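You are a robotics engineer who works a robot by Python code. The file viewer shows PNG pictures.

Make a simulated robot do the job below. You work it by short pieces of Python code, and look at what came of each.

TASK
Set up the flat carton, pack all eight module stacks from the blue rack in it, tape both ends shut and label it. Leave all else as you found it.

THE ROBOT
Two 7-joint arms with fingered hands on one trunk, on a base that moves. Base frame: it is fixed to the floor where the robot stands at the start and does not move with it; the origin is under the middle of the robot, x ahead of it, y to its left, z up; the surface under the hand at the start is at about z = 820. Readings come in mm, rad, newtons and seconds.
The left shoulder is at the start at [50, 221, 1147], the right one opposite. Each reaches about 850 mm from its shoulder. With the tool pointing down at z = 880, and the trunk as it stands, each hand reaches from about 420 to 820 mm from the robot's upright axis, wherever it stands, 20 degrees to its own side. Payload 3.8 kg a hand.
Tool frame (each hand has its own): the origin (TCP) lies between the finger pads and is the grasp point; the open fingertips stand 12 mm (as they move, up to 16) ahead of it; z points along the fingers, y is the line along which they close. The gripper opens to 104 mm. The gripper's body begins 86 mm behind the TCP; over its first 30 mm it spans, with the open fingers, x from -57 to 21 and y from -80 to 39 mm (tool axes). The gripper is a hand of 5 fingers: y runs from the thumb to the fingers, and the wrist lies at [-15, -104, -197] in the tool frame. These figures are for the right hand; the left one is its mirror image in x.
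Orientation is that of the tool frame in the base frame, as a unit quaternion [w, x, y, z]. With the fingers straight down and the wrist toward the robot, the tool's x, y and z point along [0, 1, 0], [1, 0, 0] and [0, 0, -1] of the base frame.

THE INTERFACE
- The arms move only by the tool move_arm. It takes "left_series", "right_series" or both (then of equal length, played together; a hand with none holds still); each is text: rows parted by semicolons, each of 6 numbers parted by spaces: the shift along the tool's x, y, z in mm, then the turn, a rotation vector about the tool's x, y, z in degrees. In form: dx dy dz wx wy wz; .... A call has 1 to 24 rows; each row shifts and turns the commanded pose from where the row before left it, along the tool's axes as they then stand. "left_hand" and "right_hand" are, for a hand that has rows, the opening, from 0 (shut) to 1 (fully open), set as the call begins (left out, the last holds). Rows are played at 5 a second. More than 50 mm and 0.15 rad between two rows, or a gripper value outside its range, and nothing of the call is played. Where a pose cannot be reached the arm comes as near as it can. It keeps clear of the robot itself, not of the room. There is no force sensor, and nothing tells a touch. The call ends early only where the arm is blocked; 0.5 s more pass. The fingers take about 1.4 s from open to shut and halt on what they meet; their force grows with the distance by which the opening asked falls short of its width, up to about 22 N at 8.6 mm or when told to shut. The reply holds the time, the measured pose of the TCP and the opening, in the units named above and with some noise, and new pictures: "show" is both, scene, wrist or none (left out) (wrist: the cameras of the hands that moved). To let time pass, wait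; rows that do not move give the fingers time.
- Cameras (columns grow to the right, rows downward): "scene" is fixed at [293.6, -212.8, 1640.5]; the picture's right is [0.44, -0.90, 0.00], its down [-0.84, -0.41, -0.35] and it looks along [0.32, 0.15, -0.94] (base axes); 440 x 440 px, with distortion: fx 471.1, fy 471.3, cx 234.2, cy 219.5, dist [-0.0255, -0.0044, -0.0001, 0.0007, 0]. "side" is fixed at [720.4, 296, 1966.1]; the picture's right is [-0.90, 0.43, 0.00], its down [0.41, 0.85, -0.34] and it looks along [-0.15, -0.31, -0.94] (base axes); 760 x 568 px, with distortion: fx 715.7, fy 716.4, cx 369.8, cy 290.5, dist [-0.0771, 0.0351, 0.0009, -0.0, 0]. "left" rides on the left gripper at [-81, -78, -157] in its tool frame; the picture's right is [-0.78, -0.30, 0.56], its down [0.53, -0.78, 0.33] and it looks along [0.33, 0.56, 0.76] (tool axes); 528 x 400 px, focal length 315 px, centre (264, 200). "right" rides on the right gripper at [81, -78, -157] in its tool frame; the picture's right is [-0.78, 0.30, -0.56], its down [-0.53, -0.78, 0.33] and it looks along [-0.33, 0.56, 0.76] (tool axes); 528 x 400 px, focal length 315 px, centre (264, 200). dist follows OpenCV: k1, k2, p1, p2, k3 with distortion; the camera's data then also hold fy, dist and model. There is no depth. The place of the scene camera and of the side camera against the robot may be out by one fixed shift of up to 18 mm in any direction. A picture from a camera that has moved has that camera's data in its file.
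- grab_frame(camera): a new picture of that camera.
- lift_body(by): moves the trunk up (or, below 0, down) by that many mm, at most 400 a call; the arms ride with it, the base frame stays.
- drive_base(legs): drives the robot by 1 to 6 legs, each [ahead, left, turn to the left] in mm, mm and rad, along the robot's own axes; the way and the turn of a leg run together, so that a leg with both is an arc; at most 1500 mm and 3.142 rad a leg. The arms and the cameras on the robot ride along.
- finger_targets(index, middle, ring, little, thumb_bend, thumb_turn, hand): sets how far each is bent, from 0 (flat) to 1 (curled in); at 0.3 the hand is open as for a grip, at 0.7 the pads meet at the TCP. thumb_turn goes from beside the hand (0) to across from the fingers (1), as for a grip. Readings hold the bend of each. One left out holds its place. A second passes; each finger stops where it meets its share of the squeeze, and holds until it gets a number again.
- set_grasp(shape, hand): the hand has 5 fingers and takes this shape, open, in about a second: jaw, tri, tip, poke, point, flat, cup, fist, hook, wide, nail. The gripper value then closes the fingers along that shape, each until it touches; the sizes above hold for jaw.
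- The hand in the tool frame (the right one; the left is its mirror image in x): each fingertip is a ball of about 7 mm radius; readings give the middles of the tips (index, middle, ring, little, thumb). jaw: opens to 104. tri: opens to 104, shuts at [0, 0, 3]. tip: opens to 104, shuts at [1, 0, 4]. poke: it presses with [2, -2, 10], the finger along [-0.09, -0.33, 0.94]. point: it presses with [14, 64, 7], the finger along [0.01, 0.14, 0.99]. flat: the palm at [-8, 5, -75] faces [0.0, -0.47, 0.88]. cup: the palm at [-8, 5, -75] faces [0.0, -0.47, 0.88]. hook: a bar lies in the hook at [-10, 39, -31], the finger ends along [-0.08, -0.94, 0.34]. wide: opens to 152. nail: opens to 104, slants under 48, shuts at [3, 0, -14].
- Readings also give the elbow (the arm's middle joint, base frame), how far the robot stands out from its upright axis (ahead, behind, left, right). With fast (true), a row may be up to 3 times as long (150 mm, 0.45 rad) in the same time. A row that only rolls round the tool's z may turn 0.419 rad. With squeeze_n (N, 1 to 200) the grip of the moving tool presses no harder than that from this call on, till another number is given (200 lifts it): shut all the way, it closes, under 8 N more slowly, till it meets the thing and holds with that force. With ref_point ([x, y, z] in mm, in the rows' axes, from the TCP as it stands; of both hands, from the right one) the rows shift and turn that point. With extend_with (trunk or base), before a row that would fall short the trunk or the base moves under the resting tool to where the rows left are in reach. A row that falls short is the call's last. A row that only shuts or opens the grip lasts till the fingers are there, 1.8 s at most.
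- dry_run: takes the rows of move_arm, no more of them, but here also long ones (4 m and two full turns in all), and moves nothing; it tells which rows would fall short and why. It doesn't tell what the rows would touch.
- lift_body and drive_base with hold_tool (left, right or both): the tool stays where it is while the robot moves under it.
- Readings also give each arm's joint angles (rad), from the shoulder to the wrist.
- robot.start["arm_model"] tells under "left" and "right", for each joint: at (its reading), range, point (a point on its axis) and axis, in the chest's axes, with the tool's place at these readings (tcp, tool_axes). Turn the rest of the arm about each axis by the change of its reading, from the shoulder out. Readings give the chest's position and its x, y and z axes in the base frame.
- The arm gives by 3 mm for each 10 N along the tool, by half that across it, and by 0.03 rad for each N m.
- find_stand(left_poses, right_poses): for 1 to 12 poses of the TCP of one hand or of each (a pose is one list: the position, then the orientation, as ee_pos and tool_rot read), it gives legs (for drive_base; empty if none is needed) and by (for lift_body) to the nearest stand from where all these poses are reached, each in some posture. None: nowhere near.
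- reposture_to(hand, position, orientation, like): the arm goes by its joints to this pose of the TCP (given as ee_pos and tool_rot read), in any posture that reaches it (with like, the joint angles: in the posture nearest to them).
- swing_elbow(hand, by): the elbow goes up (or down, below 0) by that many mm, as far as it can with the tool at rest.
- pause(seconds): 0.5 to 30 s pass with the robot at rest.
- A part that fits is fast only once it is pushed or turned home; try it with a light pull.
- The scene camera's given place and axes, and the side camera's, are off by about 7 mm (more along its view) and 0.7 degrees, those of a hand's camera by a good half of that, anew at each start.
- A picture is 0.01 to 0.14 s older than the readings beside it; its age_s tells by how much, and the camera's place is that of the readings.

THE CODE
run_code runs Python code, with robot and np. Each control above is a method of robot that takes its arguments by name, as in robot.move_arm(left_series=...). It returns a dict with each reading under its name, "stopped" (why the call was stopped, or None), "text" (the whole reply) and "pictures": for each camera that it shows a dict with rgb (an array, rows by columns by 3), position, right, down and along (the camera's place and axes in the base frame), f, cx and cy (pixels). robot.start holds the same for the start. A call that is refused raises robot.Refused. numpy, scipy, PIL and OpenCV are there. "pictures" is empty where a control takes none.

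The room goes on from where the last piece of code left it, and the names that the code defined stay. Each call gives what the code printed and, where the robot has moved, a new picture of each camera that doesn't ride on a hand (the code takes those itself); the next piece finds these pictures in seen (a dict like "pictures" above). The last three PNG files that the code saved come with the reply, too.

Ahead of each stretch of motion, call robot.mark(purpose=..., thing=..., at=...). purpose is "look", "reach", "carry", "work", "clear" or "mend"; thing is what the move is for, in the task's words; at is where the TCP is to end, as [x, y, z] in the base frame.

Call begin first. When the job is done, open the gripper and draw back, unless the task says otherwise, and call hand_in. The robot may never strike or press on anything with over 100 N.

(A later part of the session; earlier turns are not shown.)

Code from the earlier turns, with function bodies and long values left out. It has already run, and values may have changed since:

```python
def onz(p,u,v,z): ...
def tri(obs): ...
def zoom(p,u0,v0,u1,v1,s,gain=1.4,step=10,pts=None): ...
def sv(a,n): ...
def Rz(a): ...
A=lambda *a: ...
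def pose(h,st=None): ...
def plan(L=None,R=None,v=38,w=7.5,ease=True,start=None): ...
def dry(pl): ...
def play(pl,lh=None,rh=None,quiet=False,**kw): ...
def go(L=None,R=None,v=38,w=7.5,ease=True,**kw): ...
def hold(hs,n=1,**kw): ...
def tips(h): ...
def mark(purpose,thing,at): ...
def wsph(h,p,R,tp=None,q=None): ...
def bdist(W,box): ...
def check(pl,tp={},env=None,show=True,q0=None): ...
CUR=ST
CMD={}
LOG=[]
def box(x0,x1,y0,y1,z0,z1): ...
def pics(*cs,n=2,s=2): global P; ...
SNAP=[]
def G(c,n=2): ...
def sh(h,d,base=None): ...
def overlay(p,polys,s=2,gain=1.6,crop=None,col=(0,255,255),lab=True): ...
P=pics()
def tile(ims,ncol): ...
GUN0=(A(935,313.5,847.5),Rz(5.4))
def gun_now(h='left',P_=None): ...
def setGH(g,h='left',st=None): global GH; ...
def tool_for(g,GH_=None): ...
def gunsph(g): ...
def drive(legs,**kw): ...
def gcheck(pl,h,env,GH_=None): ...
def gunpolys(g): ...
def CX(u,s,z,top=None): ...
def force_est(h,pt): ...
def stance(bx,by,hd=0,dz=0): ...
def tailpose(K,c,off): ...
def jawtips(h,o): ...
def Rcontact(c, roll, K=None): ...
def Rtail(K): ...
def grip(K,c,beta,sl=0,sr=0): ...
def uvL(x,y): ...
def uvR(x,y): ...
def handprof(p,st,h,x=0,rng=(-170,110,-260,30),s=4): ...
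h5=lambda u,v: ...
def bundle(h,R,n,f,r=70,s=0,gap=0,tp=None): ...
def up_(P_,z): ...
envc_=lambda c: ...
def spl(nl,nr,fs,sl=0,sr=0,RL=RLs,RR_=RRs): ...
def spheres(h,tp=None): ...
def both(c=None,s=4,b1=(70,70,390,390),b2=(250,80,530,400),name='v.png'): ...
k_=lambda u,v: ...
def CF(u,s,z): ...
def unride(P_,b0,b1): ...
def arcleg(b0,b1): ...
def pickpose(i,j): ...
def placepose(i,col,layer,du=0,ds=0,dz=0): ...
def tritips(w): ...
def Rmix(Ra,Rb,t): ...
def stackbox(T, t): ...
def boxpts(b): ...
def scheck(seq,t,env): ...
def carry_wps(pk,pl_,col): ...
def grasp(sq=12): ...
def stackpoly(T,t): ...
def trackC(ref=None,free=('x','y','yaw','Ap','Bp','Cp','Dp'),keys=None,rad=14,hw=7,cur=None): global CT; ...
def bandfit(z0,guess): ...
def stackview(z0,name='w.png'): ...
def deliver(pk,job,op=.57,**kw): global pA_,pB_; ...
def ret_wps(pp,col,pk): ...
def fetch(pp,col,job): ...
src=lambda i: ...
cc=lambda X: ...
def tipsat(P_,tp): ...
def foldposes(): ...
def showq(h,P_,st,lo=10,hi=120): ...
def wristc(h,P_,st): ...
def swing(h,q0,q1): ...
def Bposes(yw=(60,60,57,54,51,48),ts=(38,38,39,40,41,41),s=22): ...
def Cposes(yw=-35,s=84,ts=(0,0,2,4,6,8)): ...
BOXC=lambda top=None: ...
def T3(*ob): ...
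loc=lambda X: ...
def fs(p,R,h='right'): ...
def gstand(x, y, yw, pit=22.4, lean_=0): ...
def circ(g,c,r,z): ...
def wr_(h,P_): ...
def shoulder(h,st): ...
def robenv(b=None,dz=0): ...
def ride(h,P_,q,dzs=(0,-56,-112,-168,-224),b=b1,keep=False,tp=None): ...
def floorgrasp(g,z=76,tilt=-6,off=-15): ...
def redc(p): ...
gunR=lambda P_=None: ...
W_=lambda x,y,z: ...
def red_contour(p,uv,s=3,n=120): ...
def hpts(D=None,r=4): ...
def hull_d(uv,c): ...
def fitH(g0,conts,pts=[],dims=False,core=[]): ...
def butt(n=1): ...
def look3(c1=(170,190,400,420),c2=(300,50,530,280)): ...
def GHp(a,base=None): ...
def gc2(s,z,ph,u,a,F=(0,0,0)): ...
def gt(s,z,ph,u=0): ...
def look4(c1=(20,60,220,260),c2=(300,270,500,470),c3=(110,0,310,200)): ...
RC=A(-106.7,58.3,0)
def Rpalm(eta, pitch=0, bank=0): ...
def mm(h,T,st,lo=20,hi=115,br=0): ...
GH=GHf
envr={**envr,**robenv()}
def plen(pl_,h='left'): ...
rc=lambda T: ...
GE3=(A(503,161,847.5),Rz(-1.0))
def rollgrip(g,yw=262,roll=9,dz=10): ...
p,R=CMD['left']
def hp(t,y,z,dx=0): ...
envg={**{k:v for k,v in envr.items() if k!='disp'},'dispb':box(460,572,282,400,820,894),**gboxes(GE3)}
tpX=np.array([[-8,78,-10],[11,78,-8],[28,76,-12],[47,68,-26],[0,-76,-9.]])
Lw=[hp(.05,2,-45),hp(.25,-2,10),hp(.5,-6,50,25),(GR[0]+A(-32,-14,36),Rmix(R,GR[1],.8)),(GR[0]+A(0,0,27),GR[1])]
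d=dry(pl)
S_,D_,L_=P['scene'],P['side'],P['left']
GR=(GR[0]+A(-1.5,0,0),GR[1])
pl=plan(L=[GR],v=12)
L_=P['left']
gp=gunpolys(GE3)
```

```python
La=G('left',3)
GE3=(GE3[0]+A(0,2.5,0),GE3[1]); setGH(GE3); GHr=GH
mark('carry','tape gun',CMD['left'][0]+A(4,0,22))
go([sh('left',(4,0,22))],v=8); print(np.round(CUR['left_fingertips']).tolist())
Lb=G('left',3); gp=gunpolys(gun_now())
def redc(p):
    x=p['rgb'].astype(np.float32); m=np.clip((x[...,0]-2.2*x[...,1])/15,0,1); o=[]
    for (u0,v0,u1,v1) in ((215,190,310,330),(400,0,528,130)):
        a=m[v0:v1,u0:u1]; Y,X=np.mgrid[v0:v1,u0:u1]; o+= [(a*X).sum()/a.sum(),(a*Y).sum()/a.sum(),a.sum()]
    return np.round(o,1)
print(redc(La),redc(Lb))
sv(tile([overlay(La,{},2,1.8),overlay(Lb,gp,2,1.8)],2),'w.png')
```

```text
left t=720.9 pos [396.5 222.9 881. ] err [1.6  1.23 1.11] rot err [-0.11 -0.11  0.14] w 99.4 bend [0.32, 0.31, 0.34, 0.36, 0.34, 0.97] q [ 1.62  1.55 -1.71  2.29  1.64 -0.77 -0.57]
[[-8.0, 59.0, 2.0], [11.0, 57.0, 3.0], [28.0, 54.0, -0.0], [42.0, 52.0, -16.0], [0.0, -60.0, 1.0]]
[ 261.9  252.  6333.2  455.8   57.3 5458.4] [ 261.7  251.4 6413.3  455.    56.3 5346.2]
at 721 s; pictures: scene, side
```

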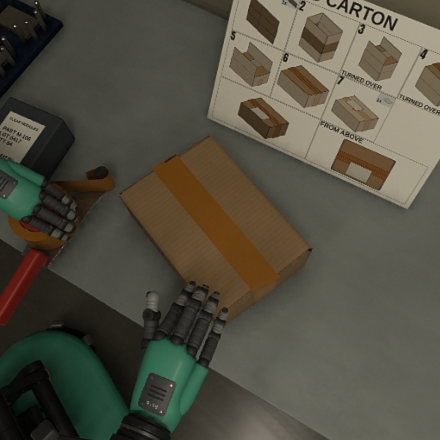

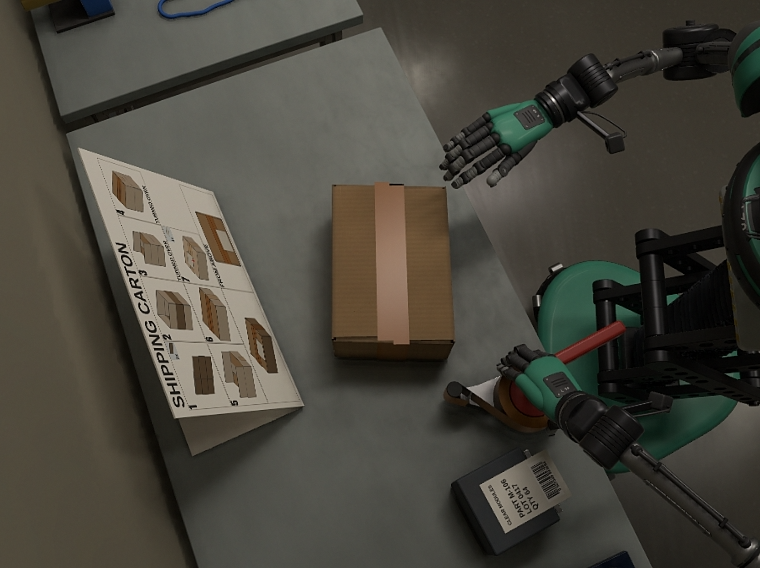

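```python
seen_=[]
for r_ in LOG:
    b=r_.get('robot x, y, heading')
    if b and (not seen_ or np.abs(np.array(b)-seen_[-1]).max()>8): seen_.append(np.array(b))
print([[round(b[0]),round(b[1]),round(np.degrees(b[2]))] for b in seen_])
def groll(x,y,z,yw=0): R=Rz(yw); return (A(x,y,847.5+z)-R@RC,R)
envh={**{k:v for k,v in envr.items() if k not in('disp',)},'dispb':box(460,572,282,402,820,894)}
tpG=np.array(CUR['left_fingertips'],float)
W=[tool_for(groll(425,203,33,0)),tool_for(groll(480,194,38,0))]
pl=plan(L=W,v=20,w=4); o=check(pl,env=envh); gcheck(pl,'left',envh); print(dry(pl))
Wl=np.vstack([wsph('left',*W[-1],tpG,o['left'][-1])[0],gunsph(gun_now('left',W[-1]))]); Wr=wsph('right',*pose('right'),None,np.array(CUR['right_joint angles']))[0]
for nm,WW in (('left',Wl),('right',Wr)):
    print(nm,{n:round(min(bdist(WW+A(140*t,20*t,0,0),b).min() for t in np.linspace(0,1,11))) for n,b in envh.items() if n not in('base','link','chest')})
print(GUN0[0]+GUN0[1]@RC)
```

```text
[[2, 0, 0], [-164, -103, 0], [10, -103, 0], [16, 173, -18], [-56, 161, -29], [-52, 215, -29]]
left 6 rows, ik err 0.2 q [ 1.66  1.34 -1.67  1.98  1.79 -0.85 -0.67] {'carton': (20, 'finger', 5), 'label': (24, 'ttip', 0), 'dispb': (19, 'ttip', 3)}
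hand-hand 217 at row 2
gun clearance {'table': (26, 0), 'carton': (35, 1), 'label': (34, 0), 'dispb': (29, 3)}
every row is in reach
left {'table': 38, 'board': 69, 'rack': 190, 'carton': 20, 'label': 29, 'dispb': 8}
right {'table': 186, 'board': 249, 'rack': 512, 'carton': 82, 'label': 351, 'dispb': 351}
[823.29 361.5  847.5 ]
at 721 s; pictures: scene, side
```

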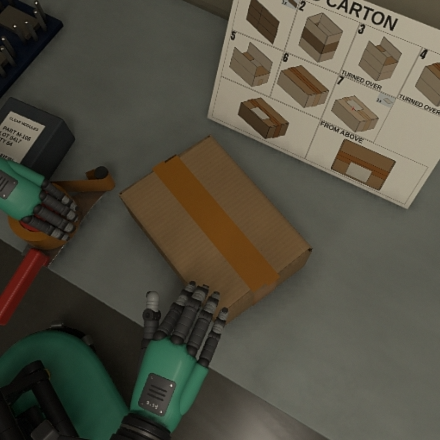

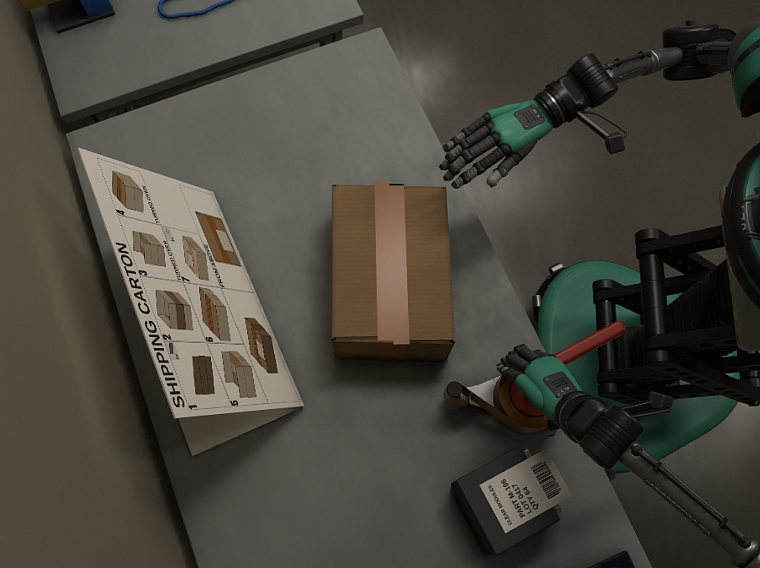

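```python
pics(n=3); S_,D_=P['scene'],P['side']
sv(tile([zoom(S_,0,280,220,440,5,2.6),zoom(D_,510,170,760,490,3.5,2.4)],2),'v.png')
for z in (150,250,330):
    print(z,[onz(D_,*uv,z).round().tolist() for uv in ((537,330),(545,275),(600,262),(590,468))],[onz(S_,*uv,z).round().tolist() for uv in ((60,332),(105,365))])
ims=[]
for i,(st,Ps) in enumerate(SNAP):
    for cam in ('left','right'):
        if cam in Ps:
            p=Ps[cam]; d=A(480,230,100)-p['position']; 
            if d@p['along']/np.linalg.norm(d)>.72 and p['position'][0]<300 and p['position'][2]<1000: print(i,cam,p['position'].round()); ims.append(zoom(p,0,0,528,400,1,2.4))
if ims: sv(tile(ims[:12],4),'w.png')
```

```text
150 [[86.0, 27.0, 150.0], [-12.0, -97.0, 150.0], [-169.0, -64.0, 150.0], [146.0, 397.0, 150.0]] [[203.0, 369.0, 150.0], [182.0, 192.0, 150.0]]
250 [[121.0, 42.0, 250.0], [28.0, -76.0, 250.0], [-120.0, -44.0, 250.0], [178.0, 391.0, 250.0]] [[209.0, 330.0, 250.0], [189.0, 164.0, 250.0]]
330 [[149.0, 54.0, 330.0], [61.0, -58.0, 330.0], [-81.0, -28.0, 330.0], [203.0, 387.0, 330.0]] [[214.0, 299.0, 330.0], [195.0, 143.0, 330.0]]
53 left [193.  88. 985.]
54 left [193.  89. 987.]
56 left [171. 139. 964.]
57 left [170. 139. 963.]
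58 left [169. 136. 964.]
59 left [169. 136. 964.]
60 left [171. 139. 963.]
61 left [170. 138. 963.]
62 left [170. 138. 964.]
63 left [170. 139. 964.]
64 left [170. 138. 964.]
88 left [161. 148. 951.]
89 left [161. 148. 951.]
108 right [ 265. -241.  987.]
114 left [172. 136. 965.]
115 left [172. 137. 964.]
116 left [173. 137. 965.]
117 left [173. 136. 965.]
118 left [173. 136. 965.]
152 left [186. 137. 964.]
153 left [186. 136. 959.]
at 721 s; pictures: none, as the robot has not moved
```

View /workdir/runs/start0/v.png

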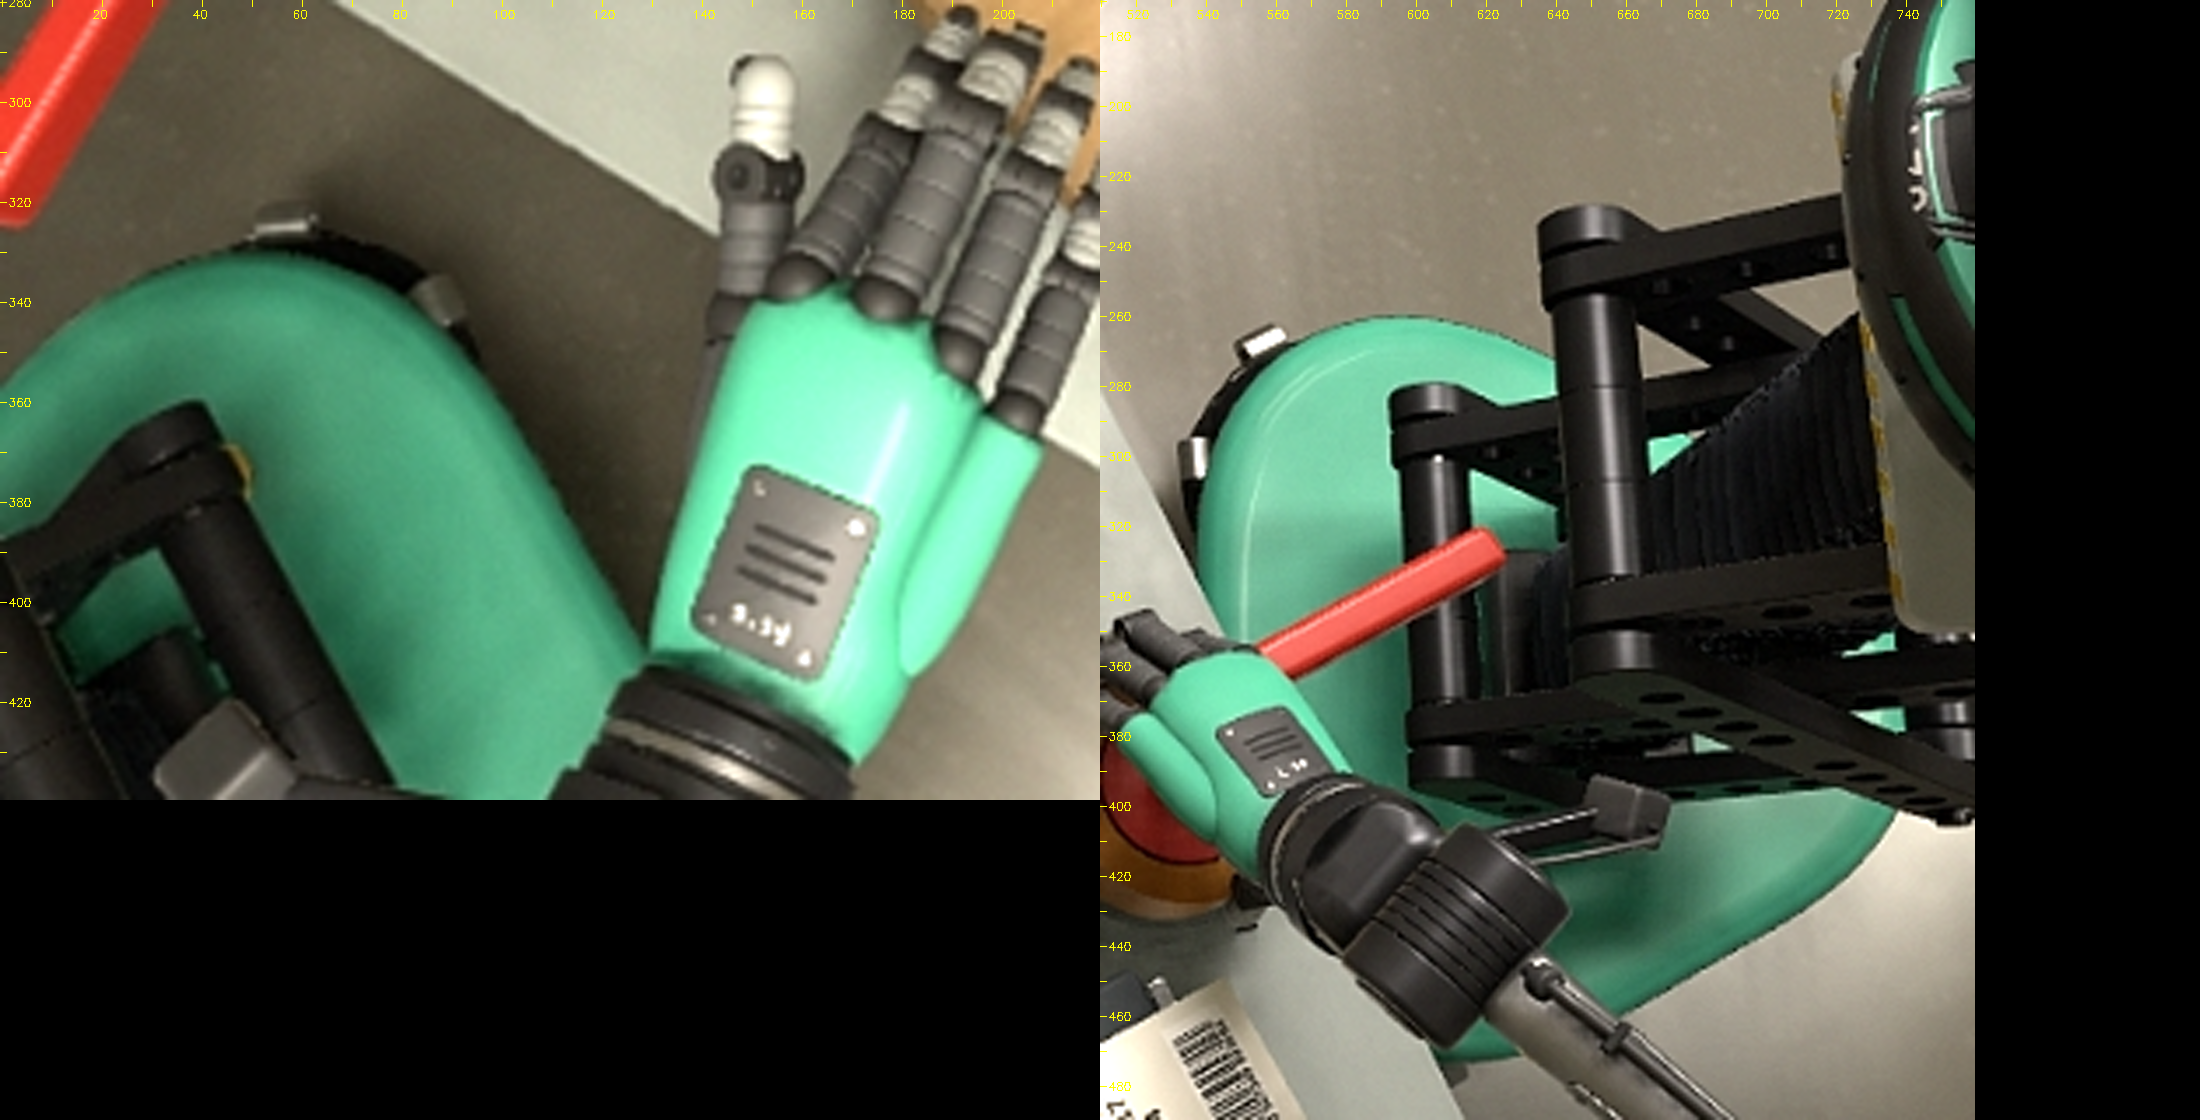

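View /workdir/runs/start0/w.png

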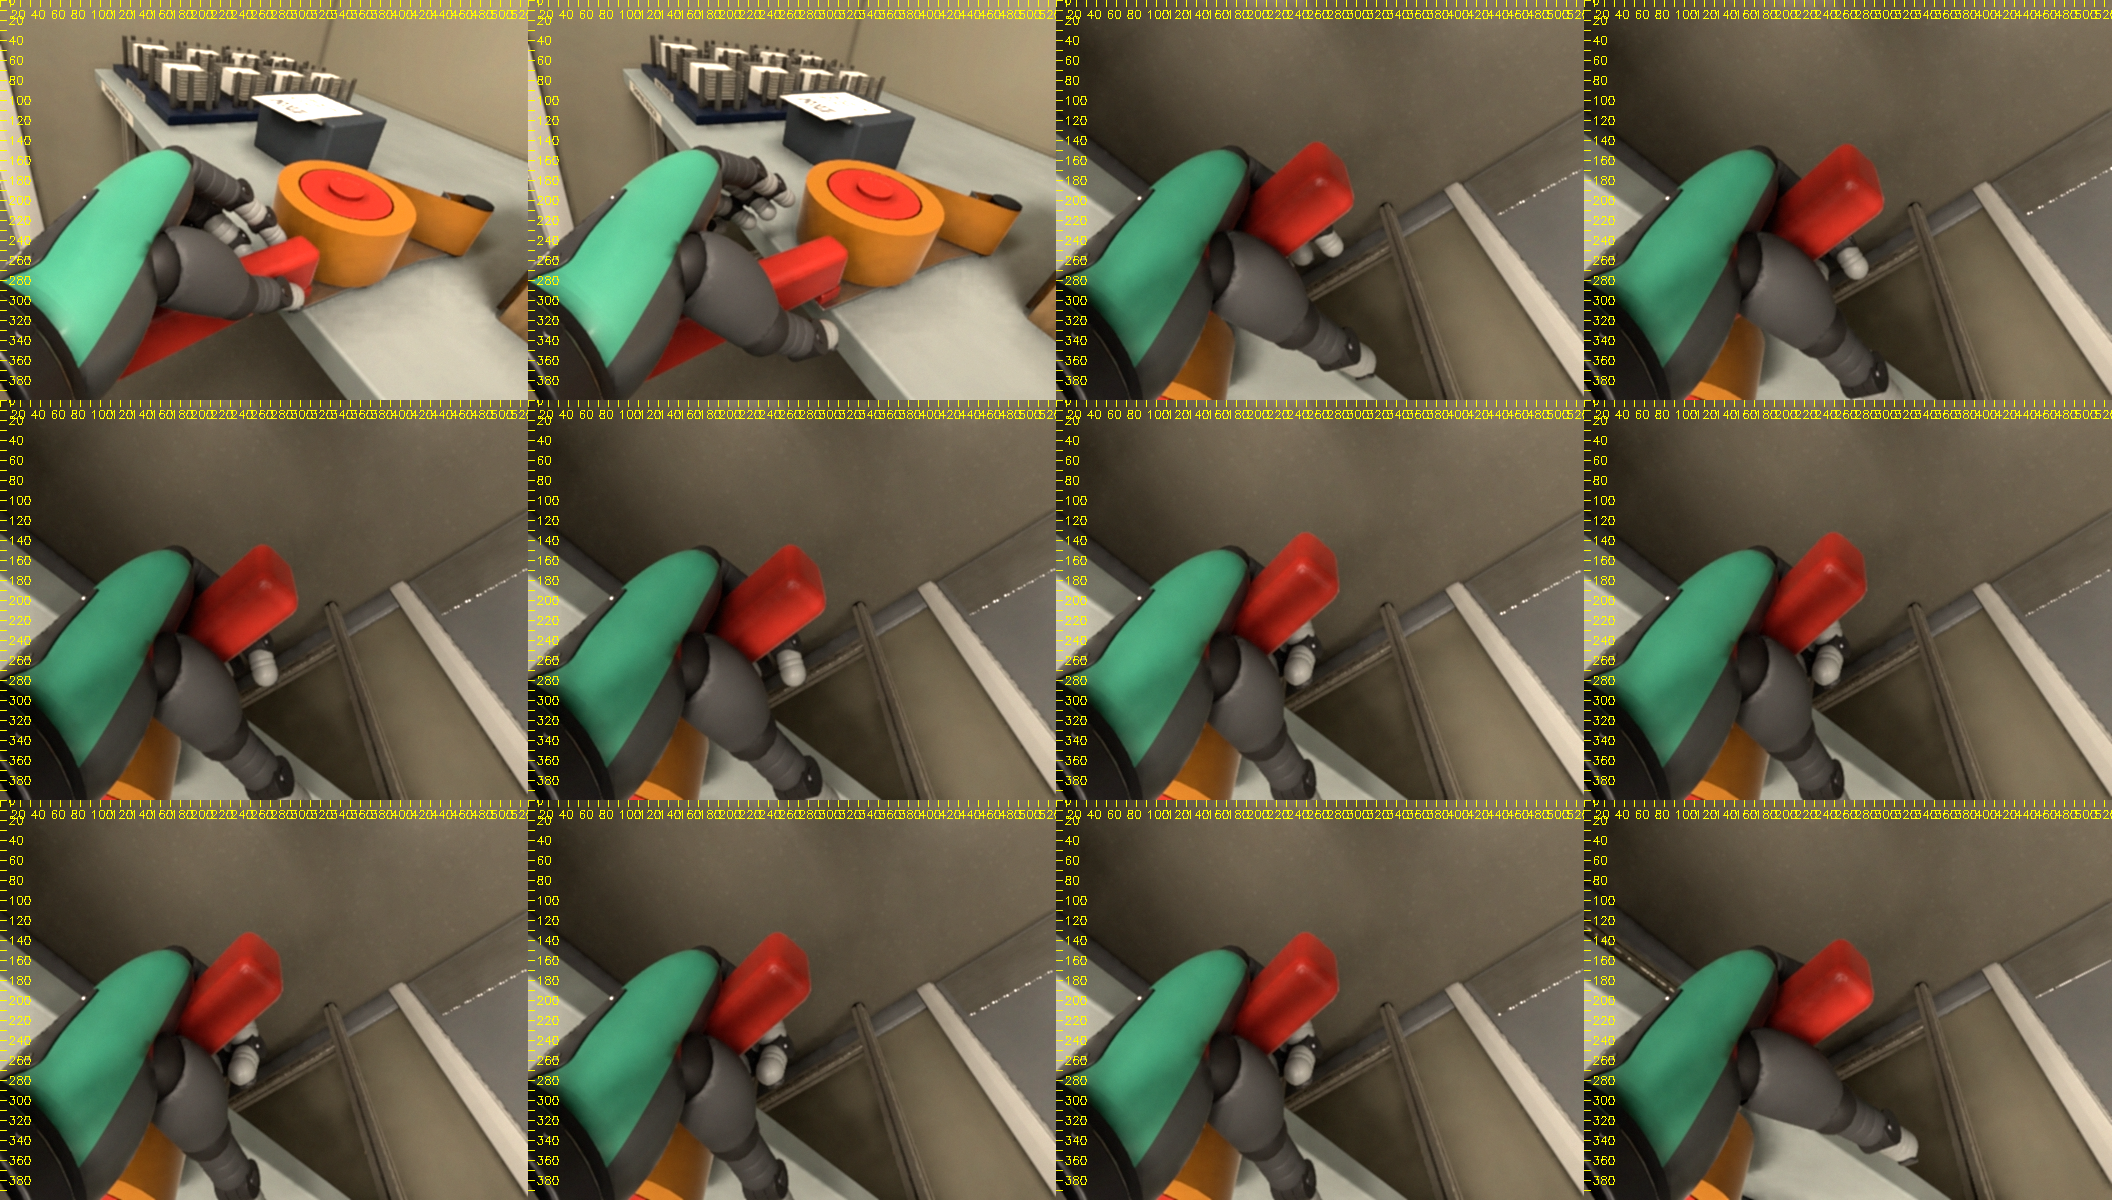

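```python
for uv in ((650,232),(605,282)):
    t=tri([(S_,36,362),(D_,*uv)]); print(np.round(t[0]),np.round(t[1],1))
for z in (500,650,750,850): print(z,onz(D_,645,358,z).round(),onz(D_,598,388,z).round())
W=[tool_for(groll(425,205,36,0)),tool_for(groll(490,197,46,0))]
pl=plan(L=W,v=22,w=4); o=check(pl,env=envh); gcheck(pl,'left',envh); d=dry(pl); print(d)
Wl=np.vstack([wsph('left',*W[-1],tpG,o['left'][-1])[0],gunsph(gun_now('left',W[-1]))])
print({n:round(min(bdist(Wl+A(135*t,8*t,0,0),b).min() for t in np.linspace(0,1,11))) for n,b in envh.items() if n not in('base','link','chest')})
st=stance(83,222.5,-28.8); showq('left',tool_for(GUN0),st); showq('left',tool_for(groll(815,345,35,5)),st)
print([(e,mm('right',(A(437,341,894),Rpalm(e)),st),mm('right',(CX(-45,-48,32),Rpalm(e+64,18)),st)) for e in (10,20,30,40)])
```

```text
[175.  76. 979.] [35.5 35.5]
[184. 108. 842.] [2. 2.]
500 [ 31. 235. 500.] [156. 245. 500.]
650 [102. 242. 650.] [214. 251. 650.]
750 [149. 246. 750.] [253. 254. 750.]
850 [196. 250. 850.] [291. 258. 850.]
left 6 rows, ik err 0.3 q [ 1.68  1.34 -1.66  1.95  1.82 -0.87 -0.7 ] {'carton': (24, 'finger', 5), 'label': (24, 'ttip', 0), 'dispb': (17, 'ttip', 3)}
hand-hand 218 at row 2
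gun clearance {'table': (27, 0), 'carton': (37, 1), 'label': (34, 0), 'dispb': (26, 3)}
every row is in reach
{'table': 46, 'board': 60, 'rack': 195, 'carton': 24, 'label': 33, 'dispb': 16}
    br0 m0.43 psi 18 [0.95, 0.75, -0.09, 0.88, 1.2, -1.57, -1.44] | br1 m0.43 psi 18 [0.95, 0.75, -0.09, 0.88, -1.94, 1.57, 1.7]
    br0 m0.55 psi 42 [1.04, 0.96, -0.51, 1.0, 1.58, -1.45, -1.31] | br1 m0.55 psi 42 [1.04, 0.96, -0.51, 1.0, -1.56, 1.45, 1.84]
[(10, (0.23, 42), (0.74, 87)), (20, (0.32, 51), (0.69, 93)), (30, (0.41, 60), (0.6, 96)), (40, (0.45, 63), (0.53, 102))]
at 721 s; pictures: scene, side
```

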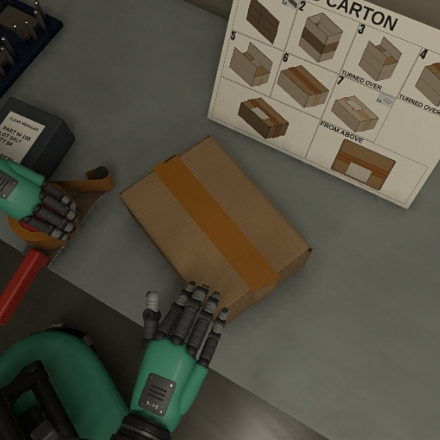

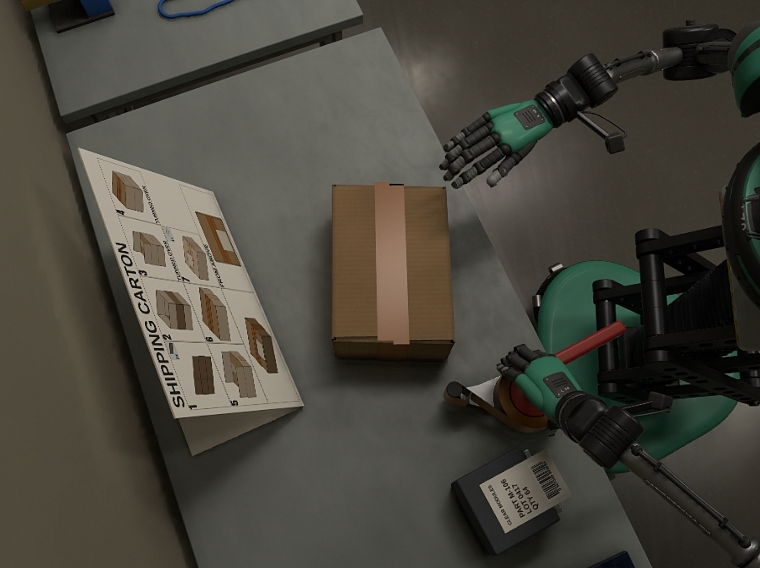

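```python
for i in (150,151,152,153): print(i,round(SNAP[i][0]['time_s'],1),SNAP[i][1]['left']['position'].round())
Lk=SNAP[151][1]['left']
sv(tile([zoom(Lk,230,0,528,160,4,2.6),zoom(D_,580,220,760,420,5,3.0)],2),'v.png')
for a in ((315,51),(401,88)):
    for b in ((608,391),(657,359),(605,282),(650,232)):
        t=tri([(Lk,*a),(D_,*b)]); print(a,b,np.round(t[0]),np.round(t[1],1))
for b in ((608,391),(657,359),(605,282),(650,232)):
    t=tri([(S_,36,362),(D_,*b)]); print(b,np.round(t[0]),np.round(t[1],1))
```

```text
150 710.2 [ 193.  135. 1006.]
151 710.2 [ 193.  135. 1006.]
152 711.6 [186. 137. 964.]
153 713.1 [186. 136. 959.]
(315, 51) (608, 391) [124. 259. 457.] [0.3 0.3]
(315, 51) (657, 359) [136. 229. 713.] [33.9 33.9]
(315, 51) (605, 282) [200. 137. 921.] [23.8 23.8]
(315, 51) (650, 232) [ 203.  116. 1084.] [0.7 0.7]
(401, 88) (608, 391) [154. 275. 677.] [54.3 54.3]
(401, 88) (657, 359) [123. 259. 746.] [5.2 5.2]
(401, 88) (605, 282) [213. 137. 973.] [29.9 29.9]
(401, 88) (650, 232) [ 202.  110. 1067.] [8.3 8.3]
(608, 391) [134. 257. 474.] [3.7 3.7]
(657, 359) [121. 225. 639.] [49.2 49.2]
(605, 282) [184. 108. 842.] [2. 2.]
(650, 232) [175.  76. 979.] [35.5 35.5]
at 721 s; pictures: none, as the robot has not moved
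```

View /workdir/runs/start0/v.png

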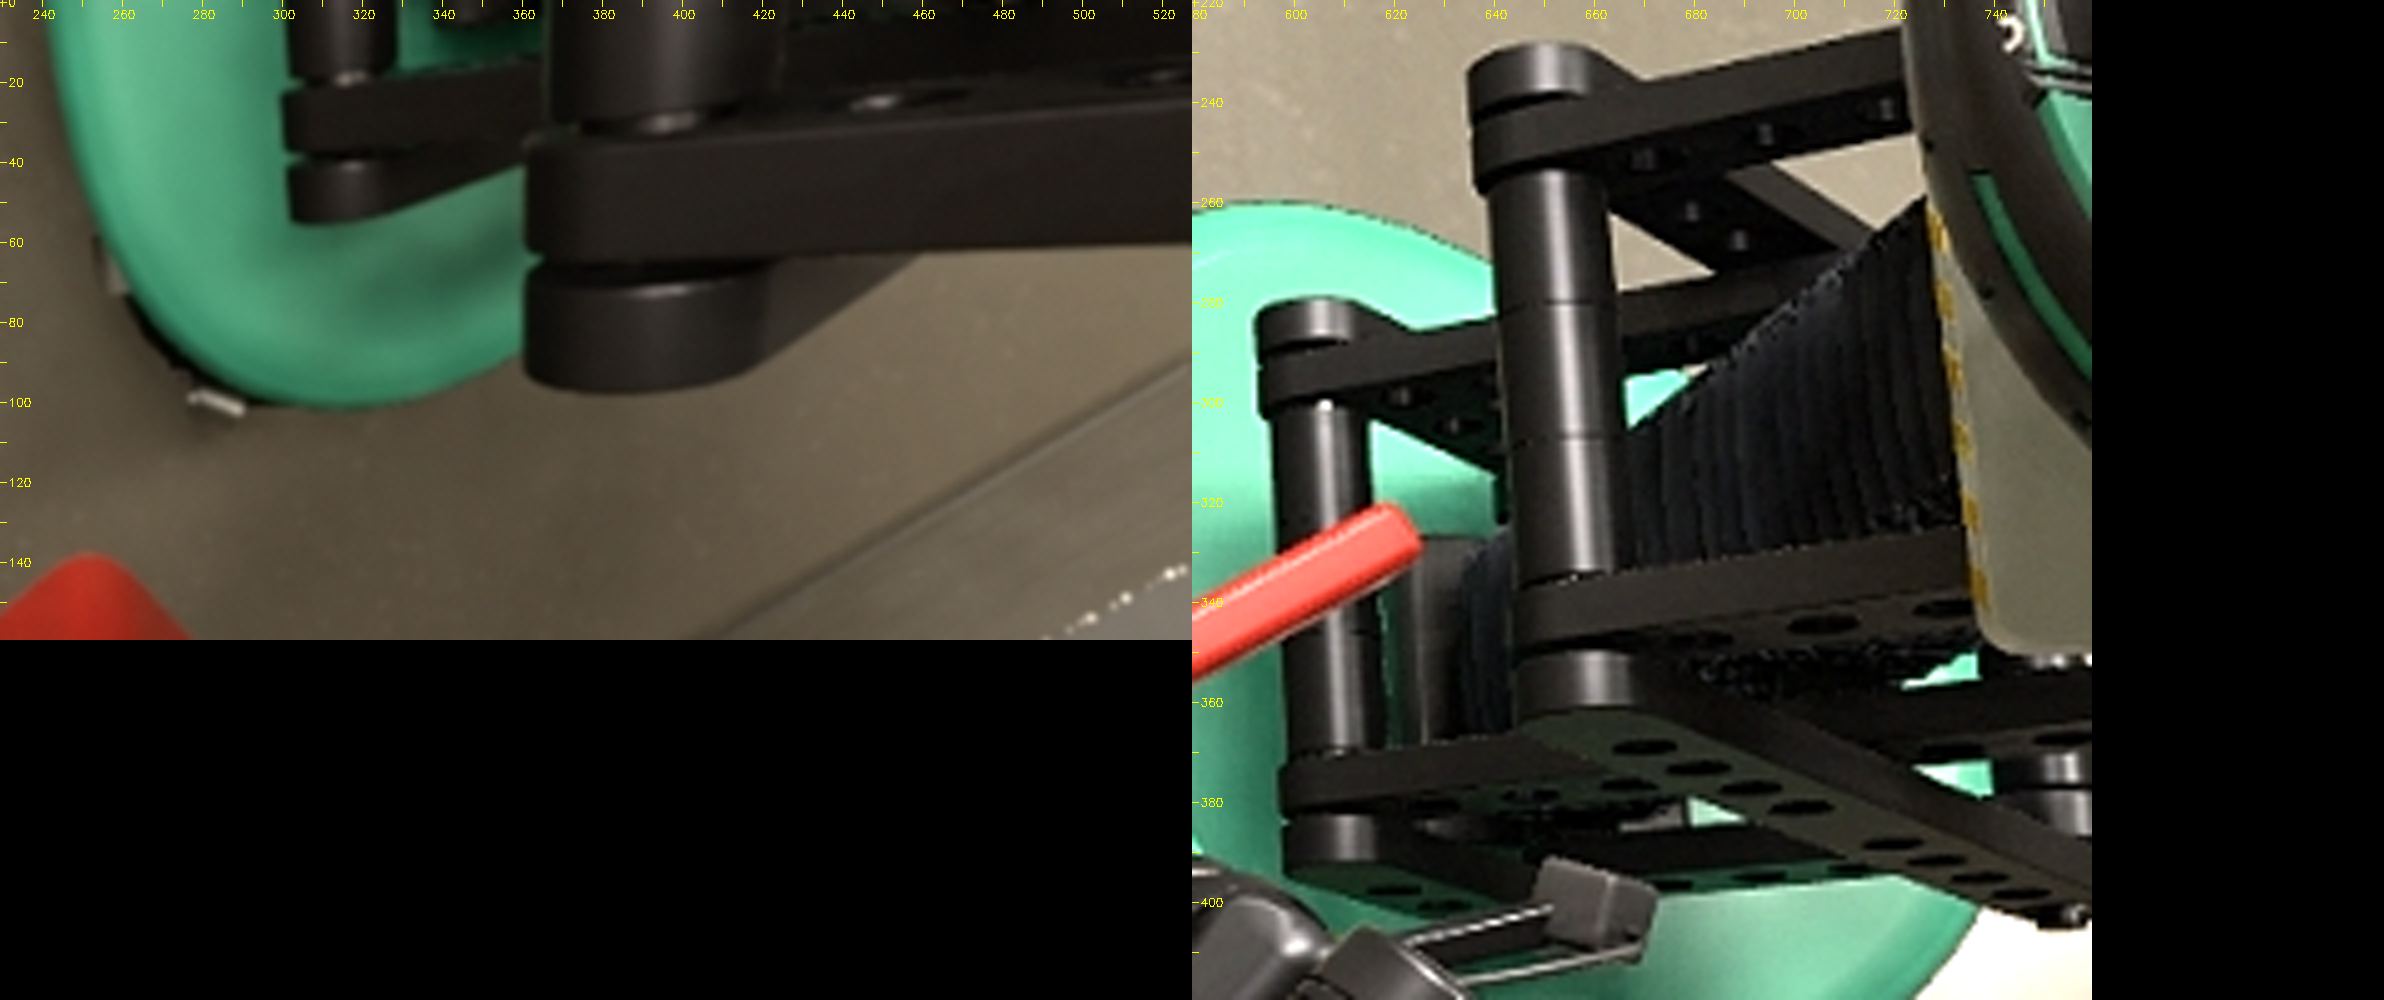

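```python
mark('carry','tape gun',tool_for(GUN0)[0]); r=play(pl); c1=redc(G('left',2)); print(c1)
assert not r['stopped'] and abs(c1[0]-261.7)<5 and abs(c1[3]-455)<10
h_=CUR['robot x, y, heading'][2]; dx,dy=135,9
r=drive([[dx*np.cos(h_)+dy*np.sin(h_),-dx*np.sin(h_)+dy*np.cos(h_),0]]); print(CUR['robot x, y, heading'],redc(G('left',2)),gun_now()[0]+gun_now()[1]@RC)
envh={**envh,**robenv()}
W=[tool_for(groll(730,235,46,2)),tool_for(groll(803,305,36,4)),tool_for(groll(822,355,14,5.4)),tool_for(groll(823.3,361.5,3,5.4))]
pl=plan(L=W,v=[30,28,20,8],w=4); o=check(pl,env=envh); gcheck(pl,'left',envh); print(dry(pl)); print(np.array(o['left'])[::2].round(2))
pics(n=2); sv(overlay(P['left'],{**gunpolys(GUN0)},3,1.8),'w.png')
```

```text
left t=722.6 pos [484.9 200.6 906.4] err [0.55 2.85 0.1 ] rot err [-0.05 -0.   -0.09] w 98.6 bend [0.32, 0.32, 0.34, 0.36, 0.36, 0.97] q [ 1.72  1.34 -1.7   1.94  1.83 -0.87 -0.71]
[ 261.6  252.2 6471.3  455.7   56.  5405.1]
None ['trunk travel left (down, up): [-225.0, 231.0]', 'robot x, y, heading: [81.2, 222.7, -0.5]', 'stands out: [562.0, 369.0, 567.0, 477.0]', 'chest position: [93.8, 219.0, 1153.0]', 'chest axes: [[0.8665, -0.4785, -0.142], [0.4832, 0.8755, -0.0009], [0.1248, -0.0678, 0.9899]]']
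csync left [135.62  10.76  -0.12] 0.2
csync right [134.76   9.85  -0.25] 0.13
left t=724.5 pos [621.8 208.6 905.3] err [ 1.83  0.09 -0.88] rot err [-0.11 -0.01  0.07] w 105.0 bend [0.32, 0.32, 0.34, 0.36, 0.33, 0.97] q [ 1.72  1.34 -1.7   1.95  1.83 -0.87 -0.71]
right t=724.5 pos [469.6 -94.9 975.2] err [-0.16  0.25  0.45] rot err [-0.06  0.15 -0.09] w 43.8 bend [0.27, 0.27, 0.28, 0.3, 0.33, 0.16] q [ 0.24  0.69 -0.25  2.36  0.63 -0.79  0.17]
[81.2, 222.7, -0.5] [ 262.2  252.3 6371.   447.1   63.8 3847.8] [627.47 207.83 892.51]
left 13 rows, ik err 0.1 q [ 1.51  1.1  -1.53  0.9   2.22 -1.16 -1.49] {'table': (32, 'tip', 12), 'rack': (37, 'ttip', 12)}
hand-hand 240 at row 0
gun clearance {'table': (4, 12), 'dispb': (35, 6)}
every row is in reach
[[ 1.71  1.32 -1.69  1.89  1.86 -0.88 -0.75]
 [ 1.7   1.24 -1.67  1.65  1.97 -0.93 -0.92]
 [ 1.67  1.17 -1.64  1.42  2.06 -1.   -1.08]
 [ 1.63  1.13 -1.6   1.2   2.13 -1.08 -1.24]
 [ 1.59  1.11 -1.57  1.04  2.17 -1.13 -1.36]
 [ 1.54  1.1  -1.54  0.93  2.21 -1.16 -1.46]
 [ 1.51  1.1  -1.53  0.9   2.22 -1.16 -1.49]]
at 725 s; pictures: scene, side, w.png
```

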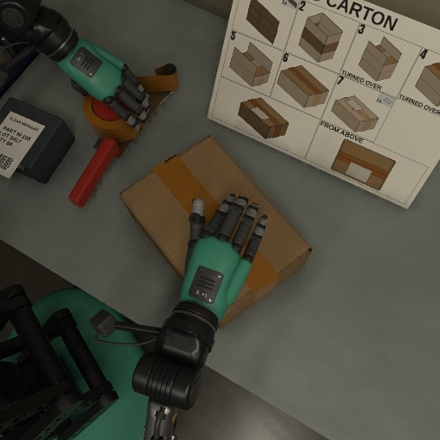

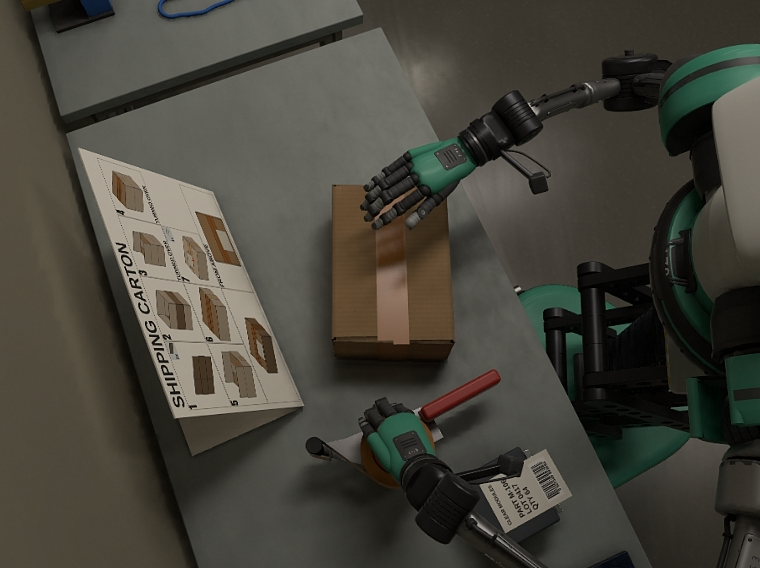

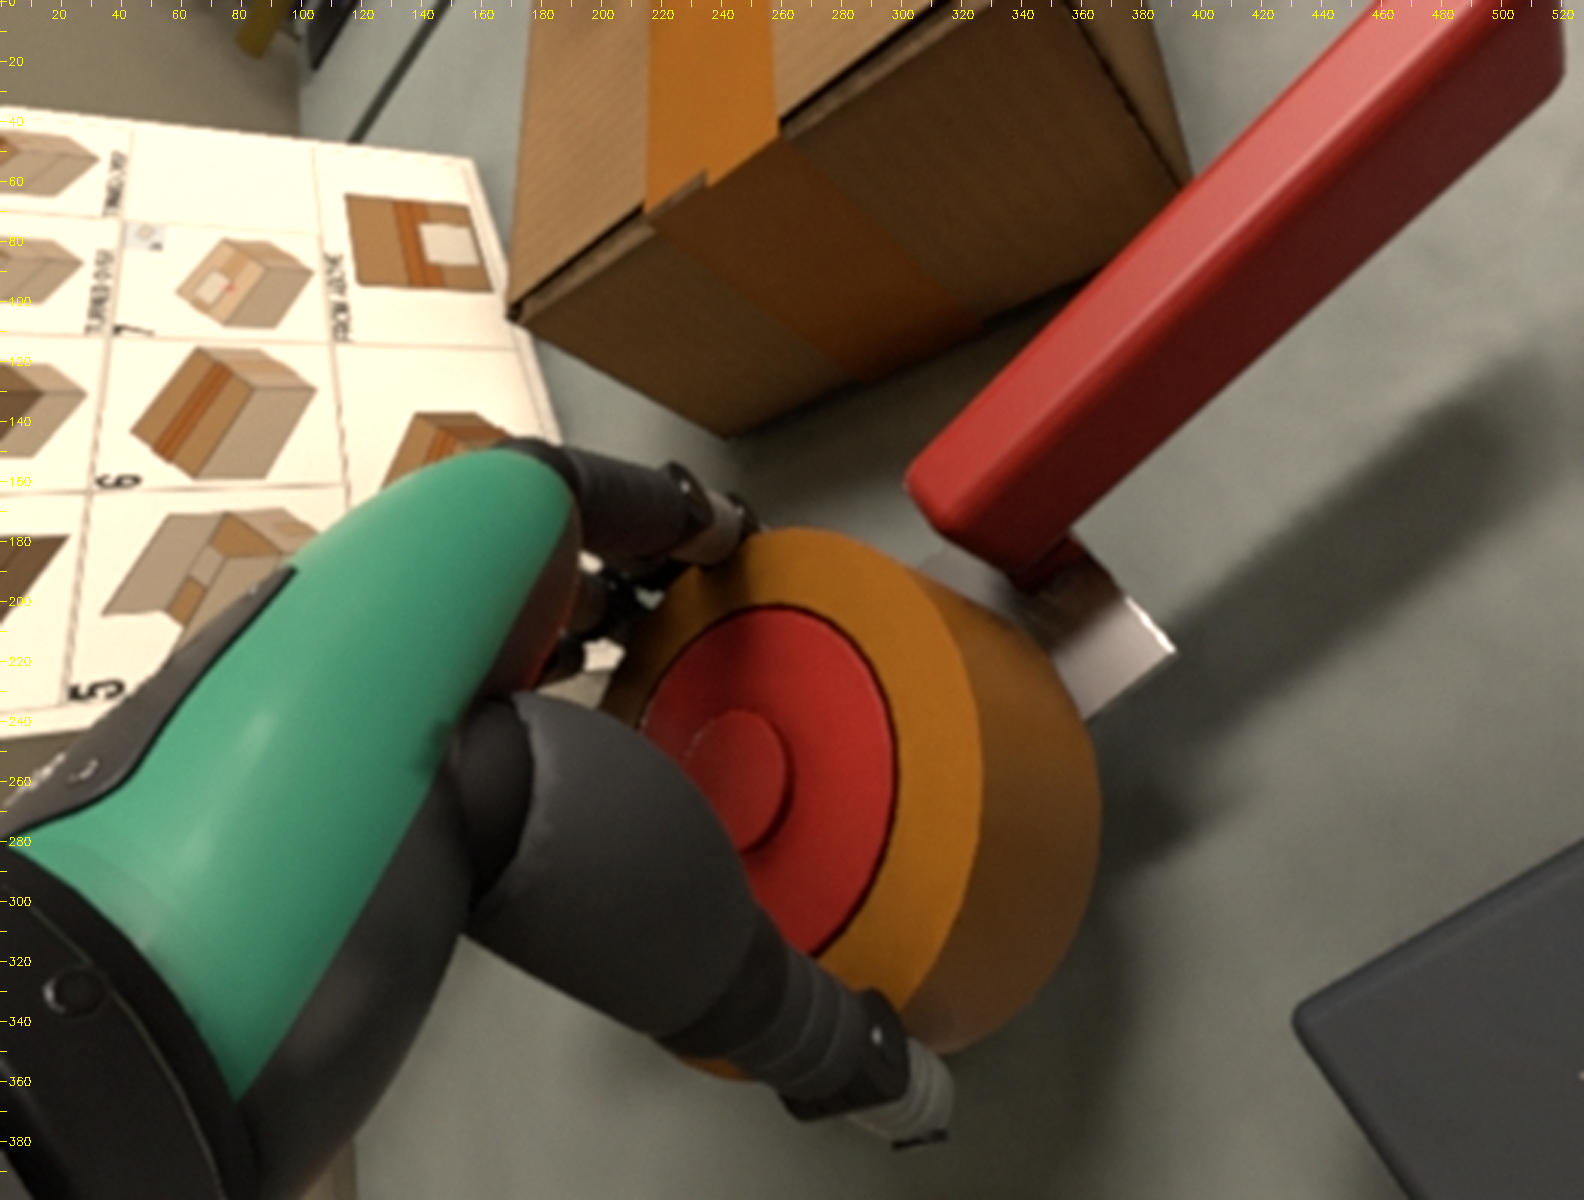

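```python
W=[tool_for(groll(730,235,46,2)),tool_for(groll(803,305,36,4)),tool_for(groll(821,353,15,5.4)),tool_for(groll(822.5,361,-1,5.4))]
pl=plan(L=W,v=[30,28,20,8],w=4); d=dry(pl); assert 'every' in d
mark('carry','tape gun',W[-1][0]); play(pl); g=gun_now(); print(g[0],g[1].round(3),force_est('left',g[0]+g[1]@RC))
pics(n=2); S0=SNAP[0][1]['scene']; D0=SNAP[0][1]['side']
sv(tile([zoom(S0,40,0,190,120,6,1.8),overlay(P['scene'],gunpolys(GUN0),6,1.8,(40,0,190,120)),zoom(D0,270,448,470,568,4.5,1.8),zoom(P['side'],270,448,470,568,4.5,1.8)],2),'v.png'); sv(overlay(P['left'],gunpolys(GUN0),2,1.8),'w.png')
```

```text
left t=727.8 pos [817.  360.3 861.7] err [ 0.19 -0.91  2.4 ] rot err [0.08 0.1  0.04] w 104.7 bend [0.32, 0.32, 0.35, 0.36, 0.33, 0.97] q [ 1.53  1.08 -1.58  0.88  2.25 -1.15 -1.5 ]
[934.41 312.18 848.63] [[ 1.  -0.1  0. ]
 [ 0.1  1.  -0. ]
 [-0.   0.   1. ]] (array([0.05, 0.06, 0.02]), array([-0.19,  0.18, -0.1 ]))
at 728 s; pictures: scene, side, v.png, w.png
```

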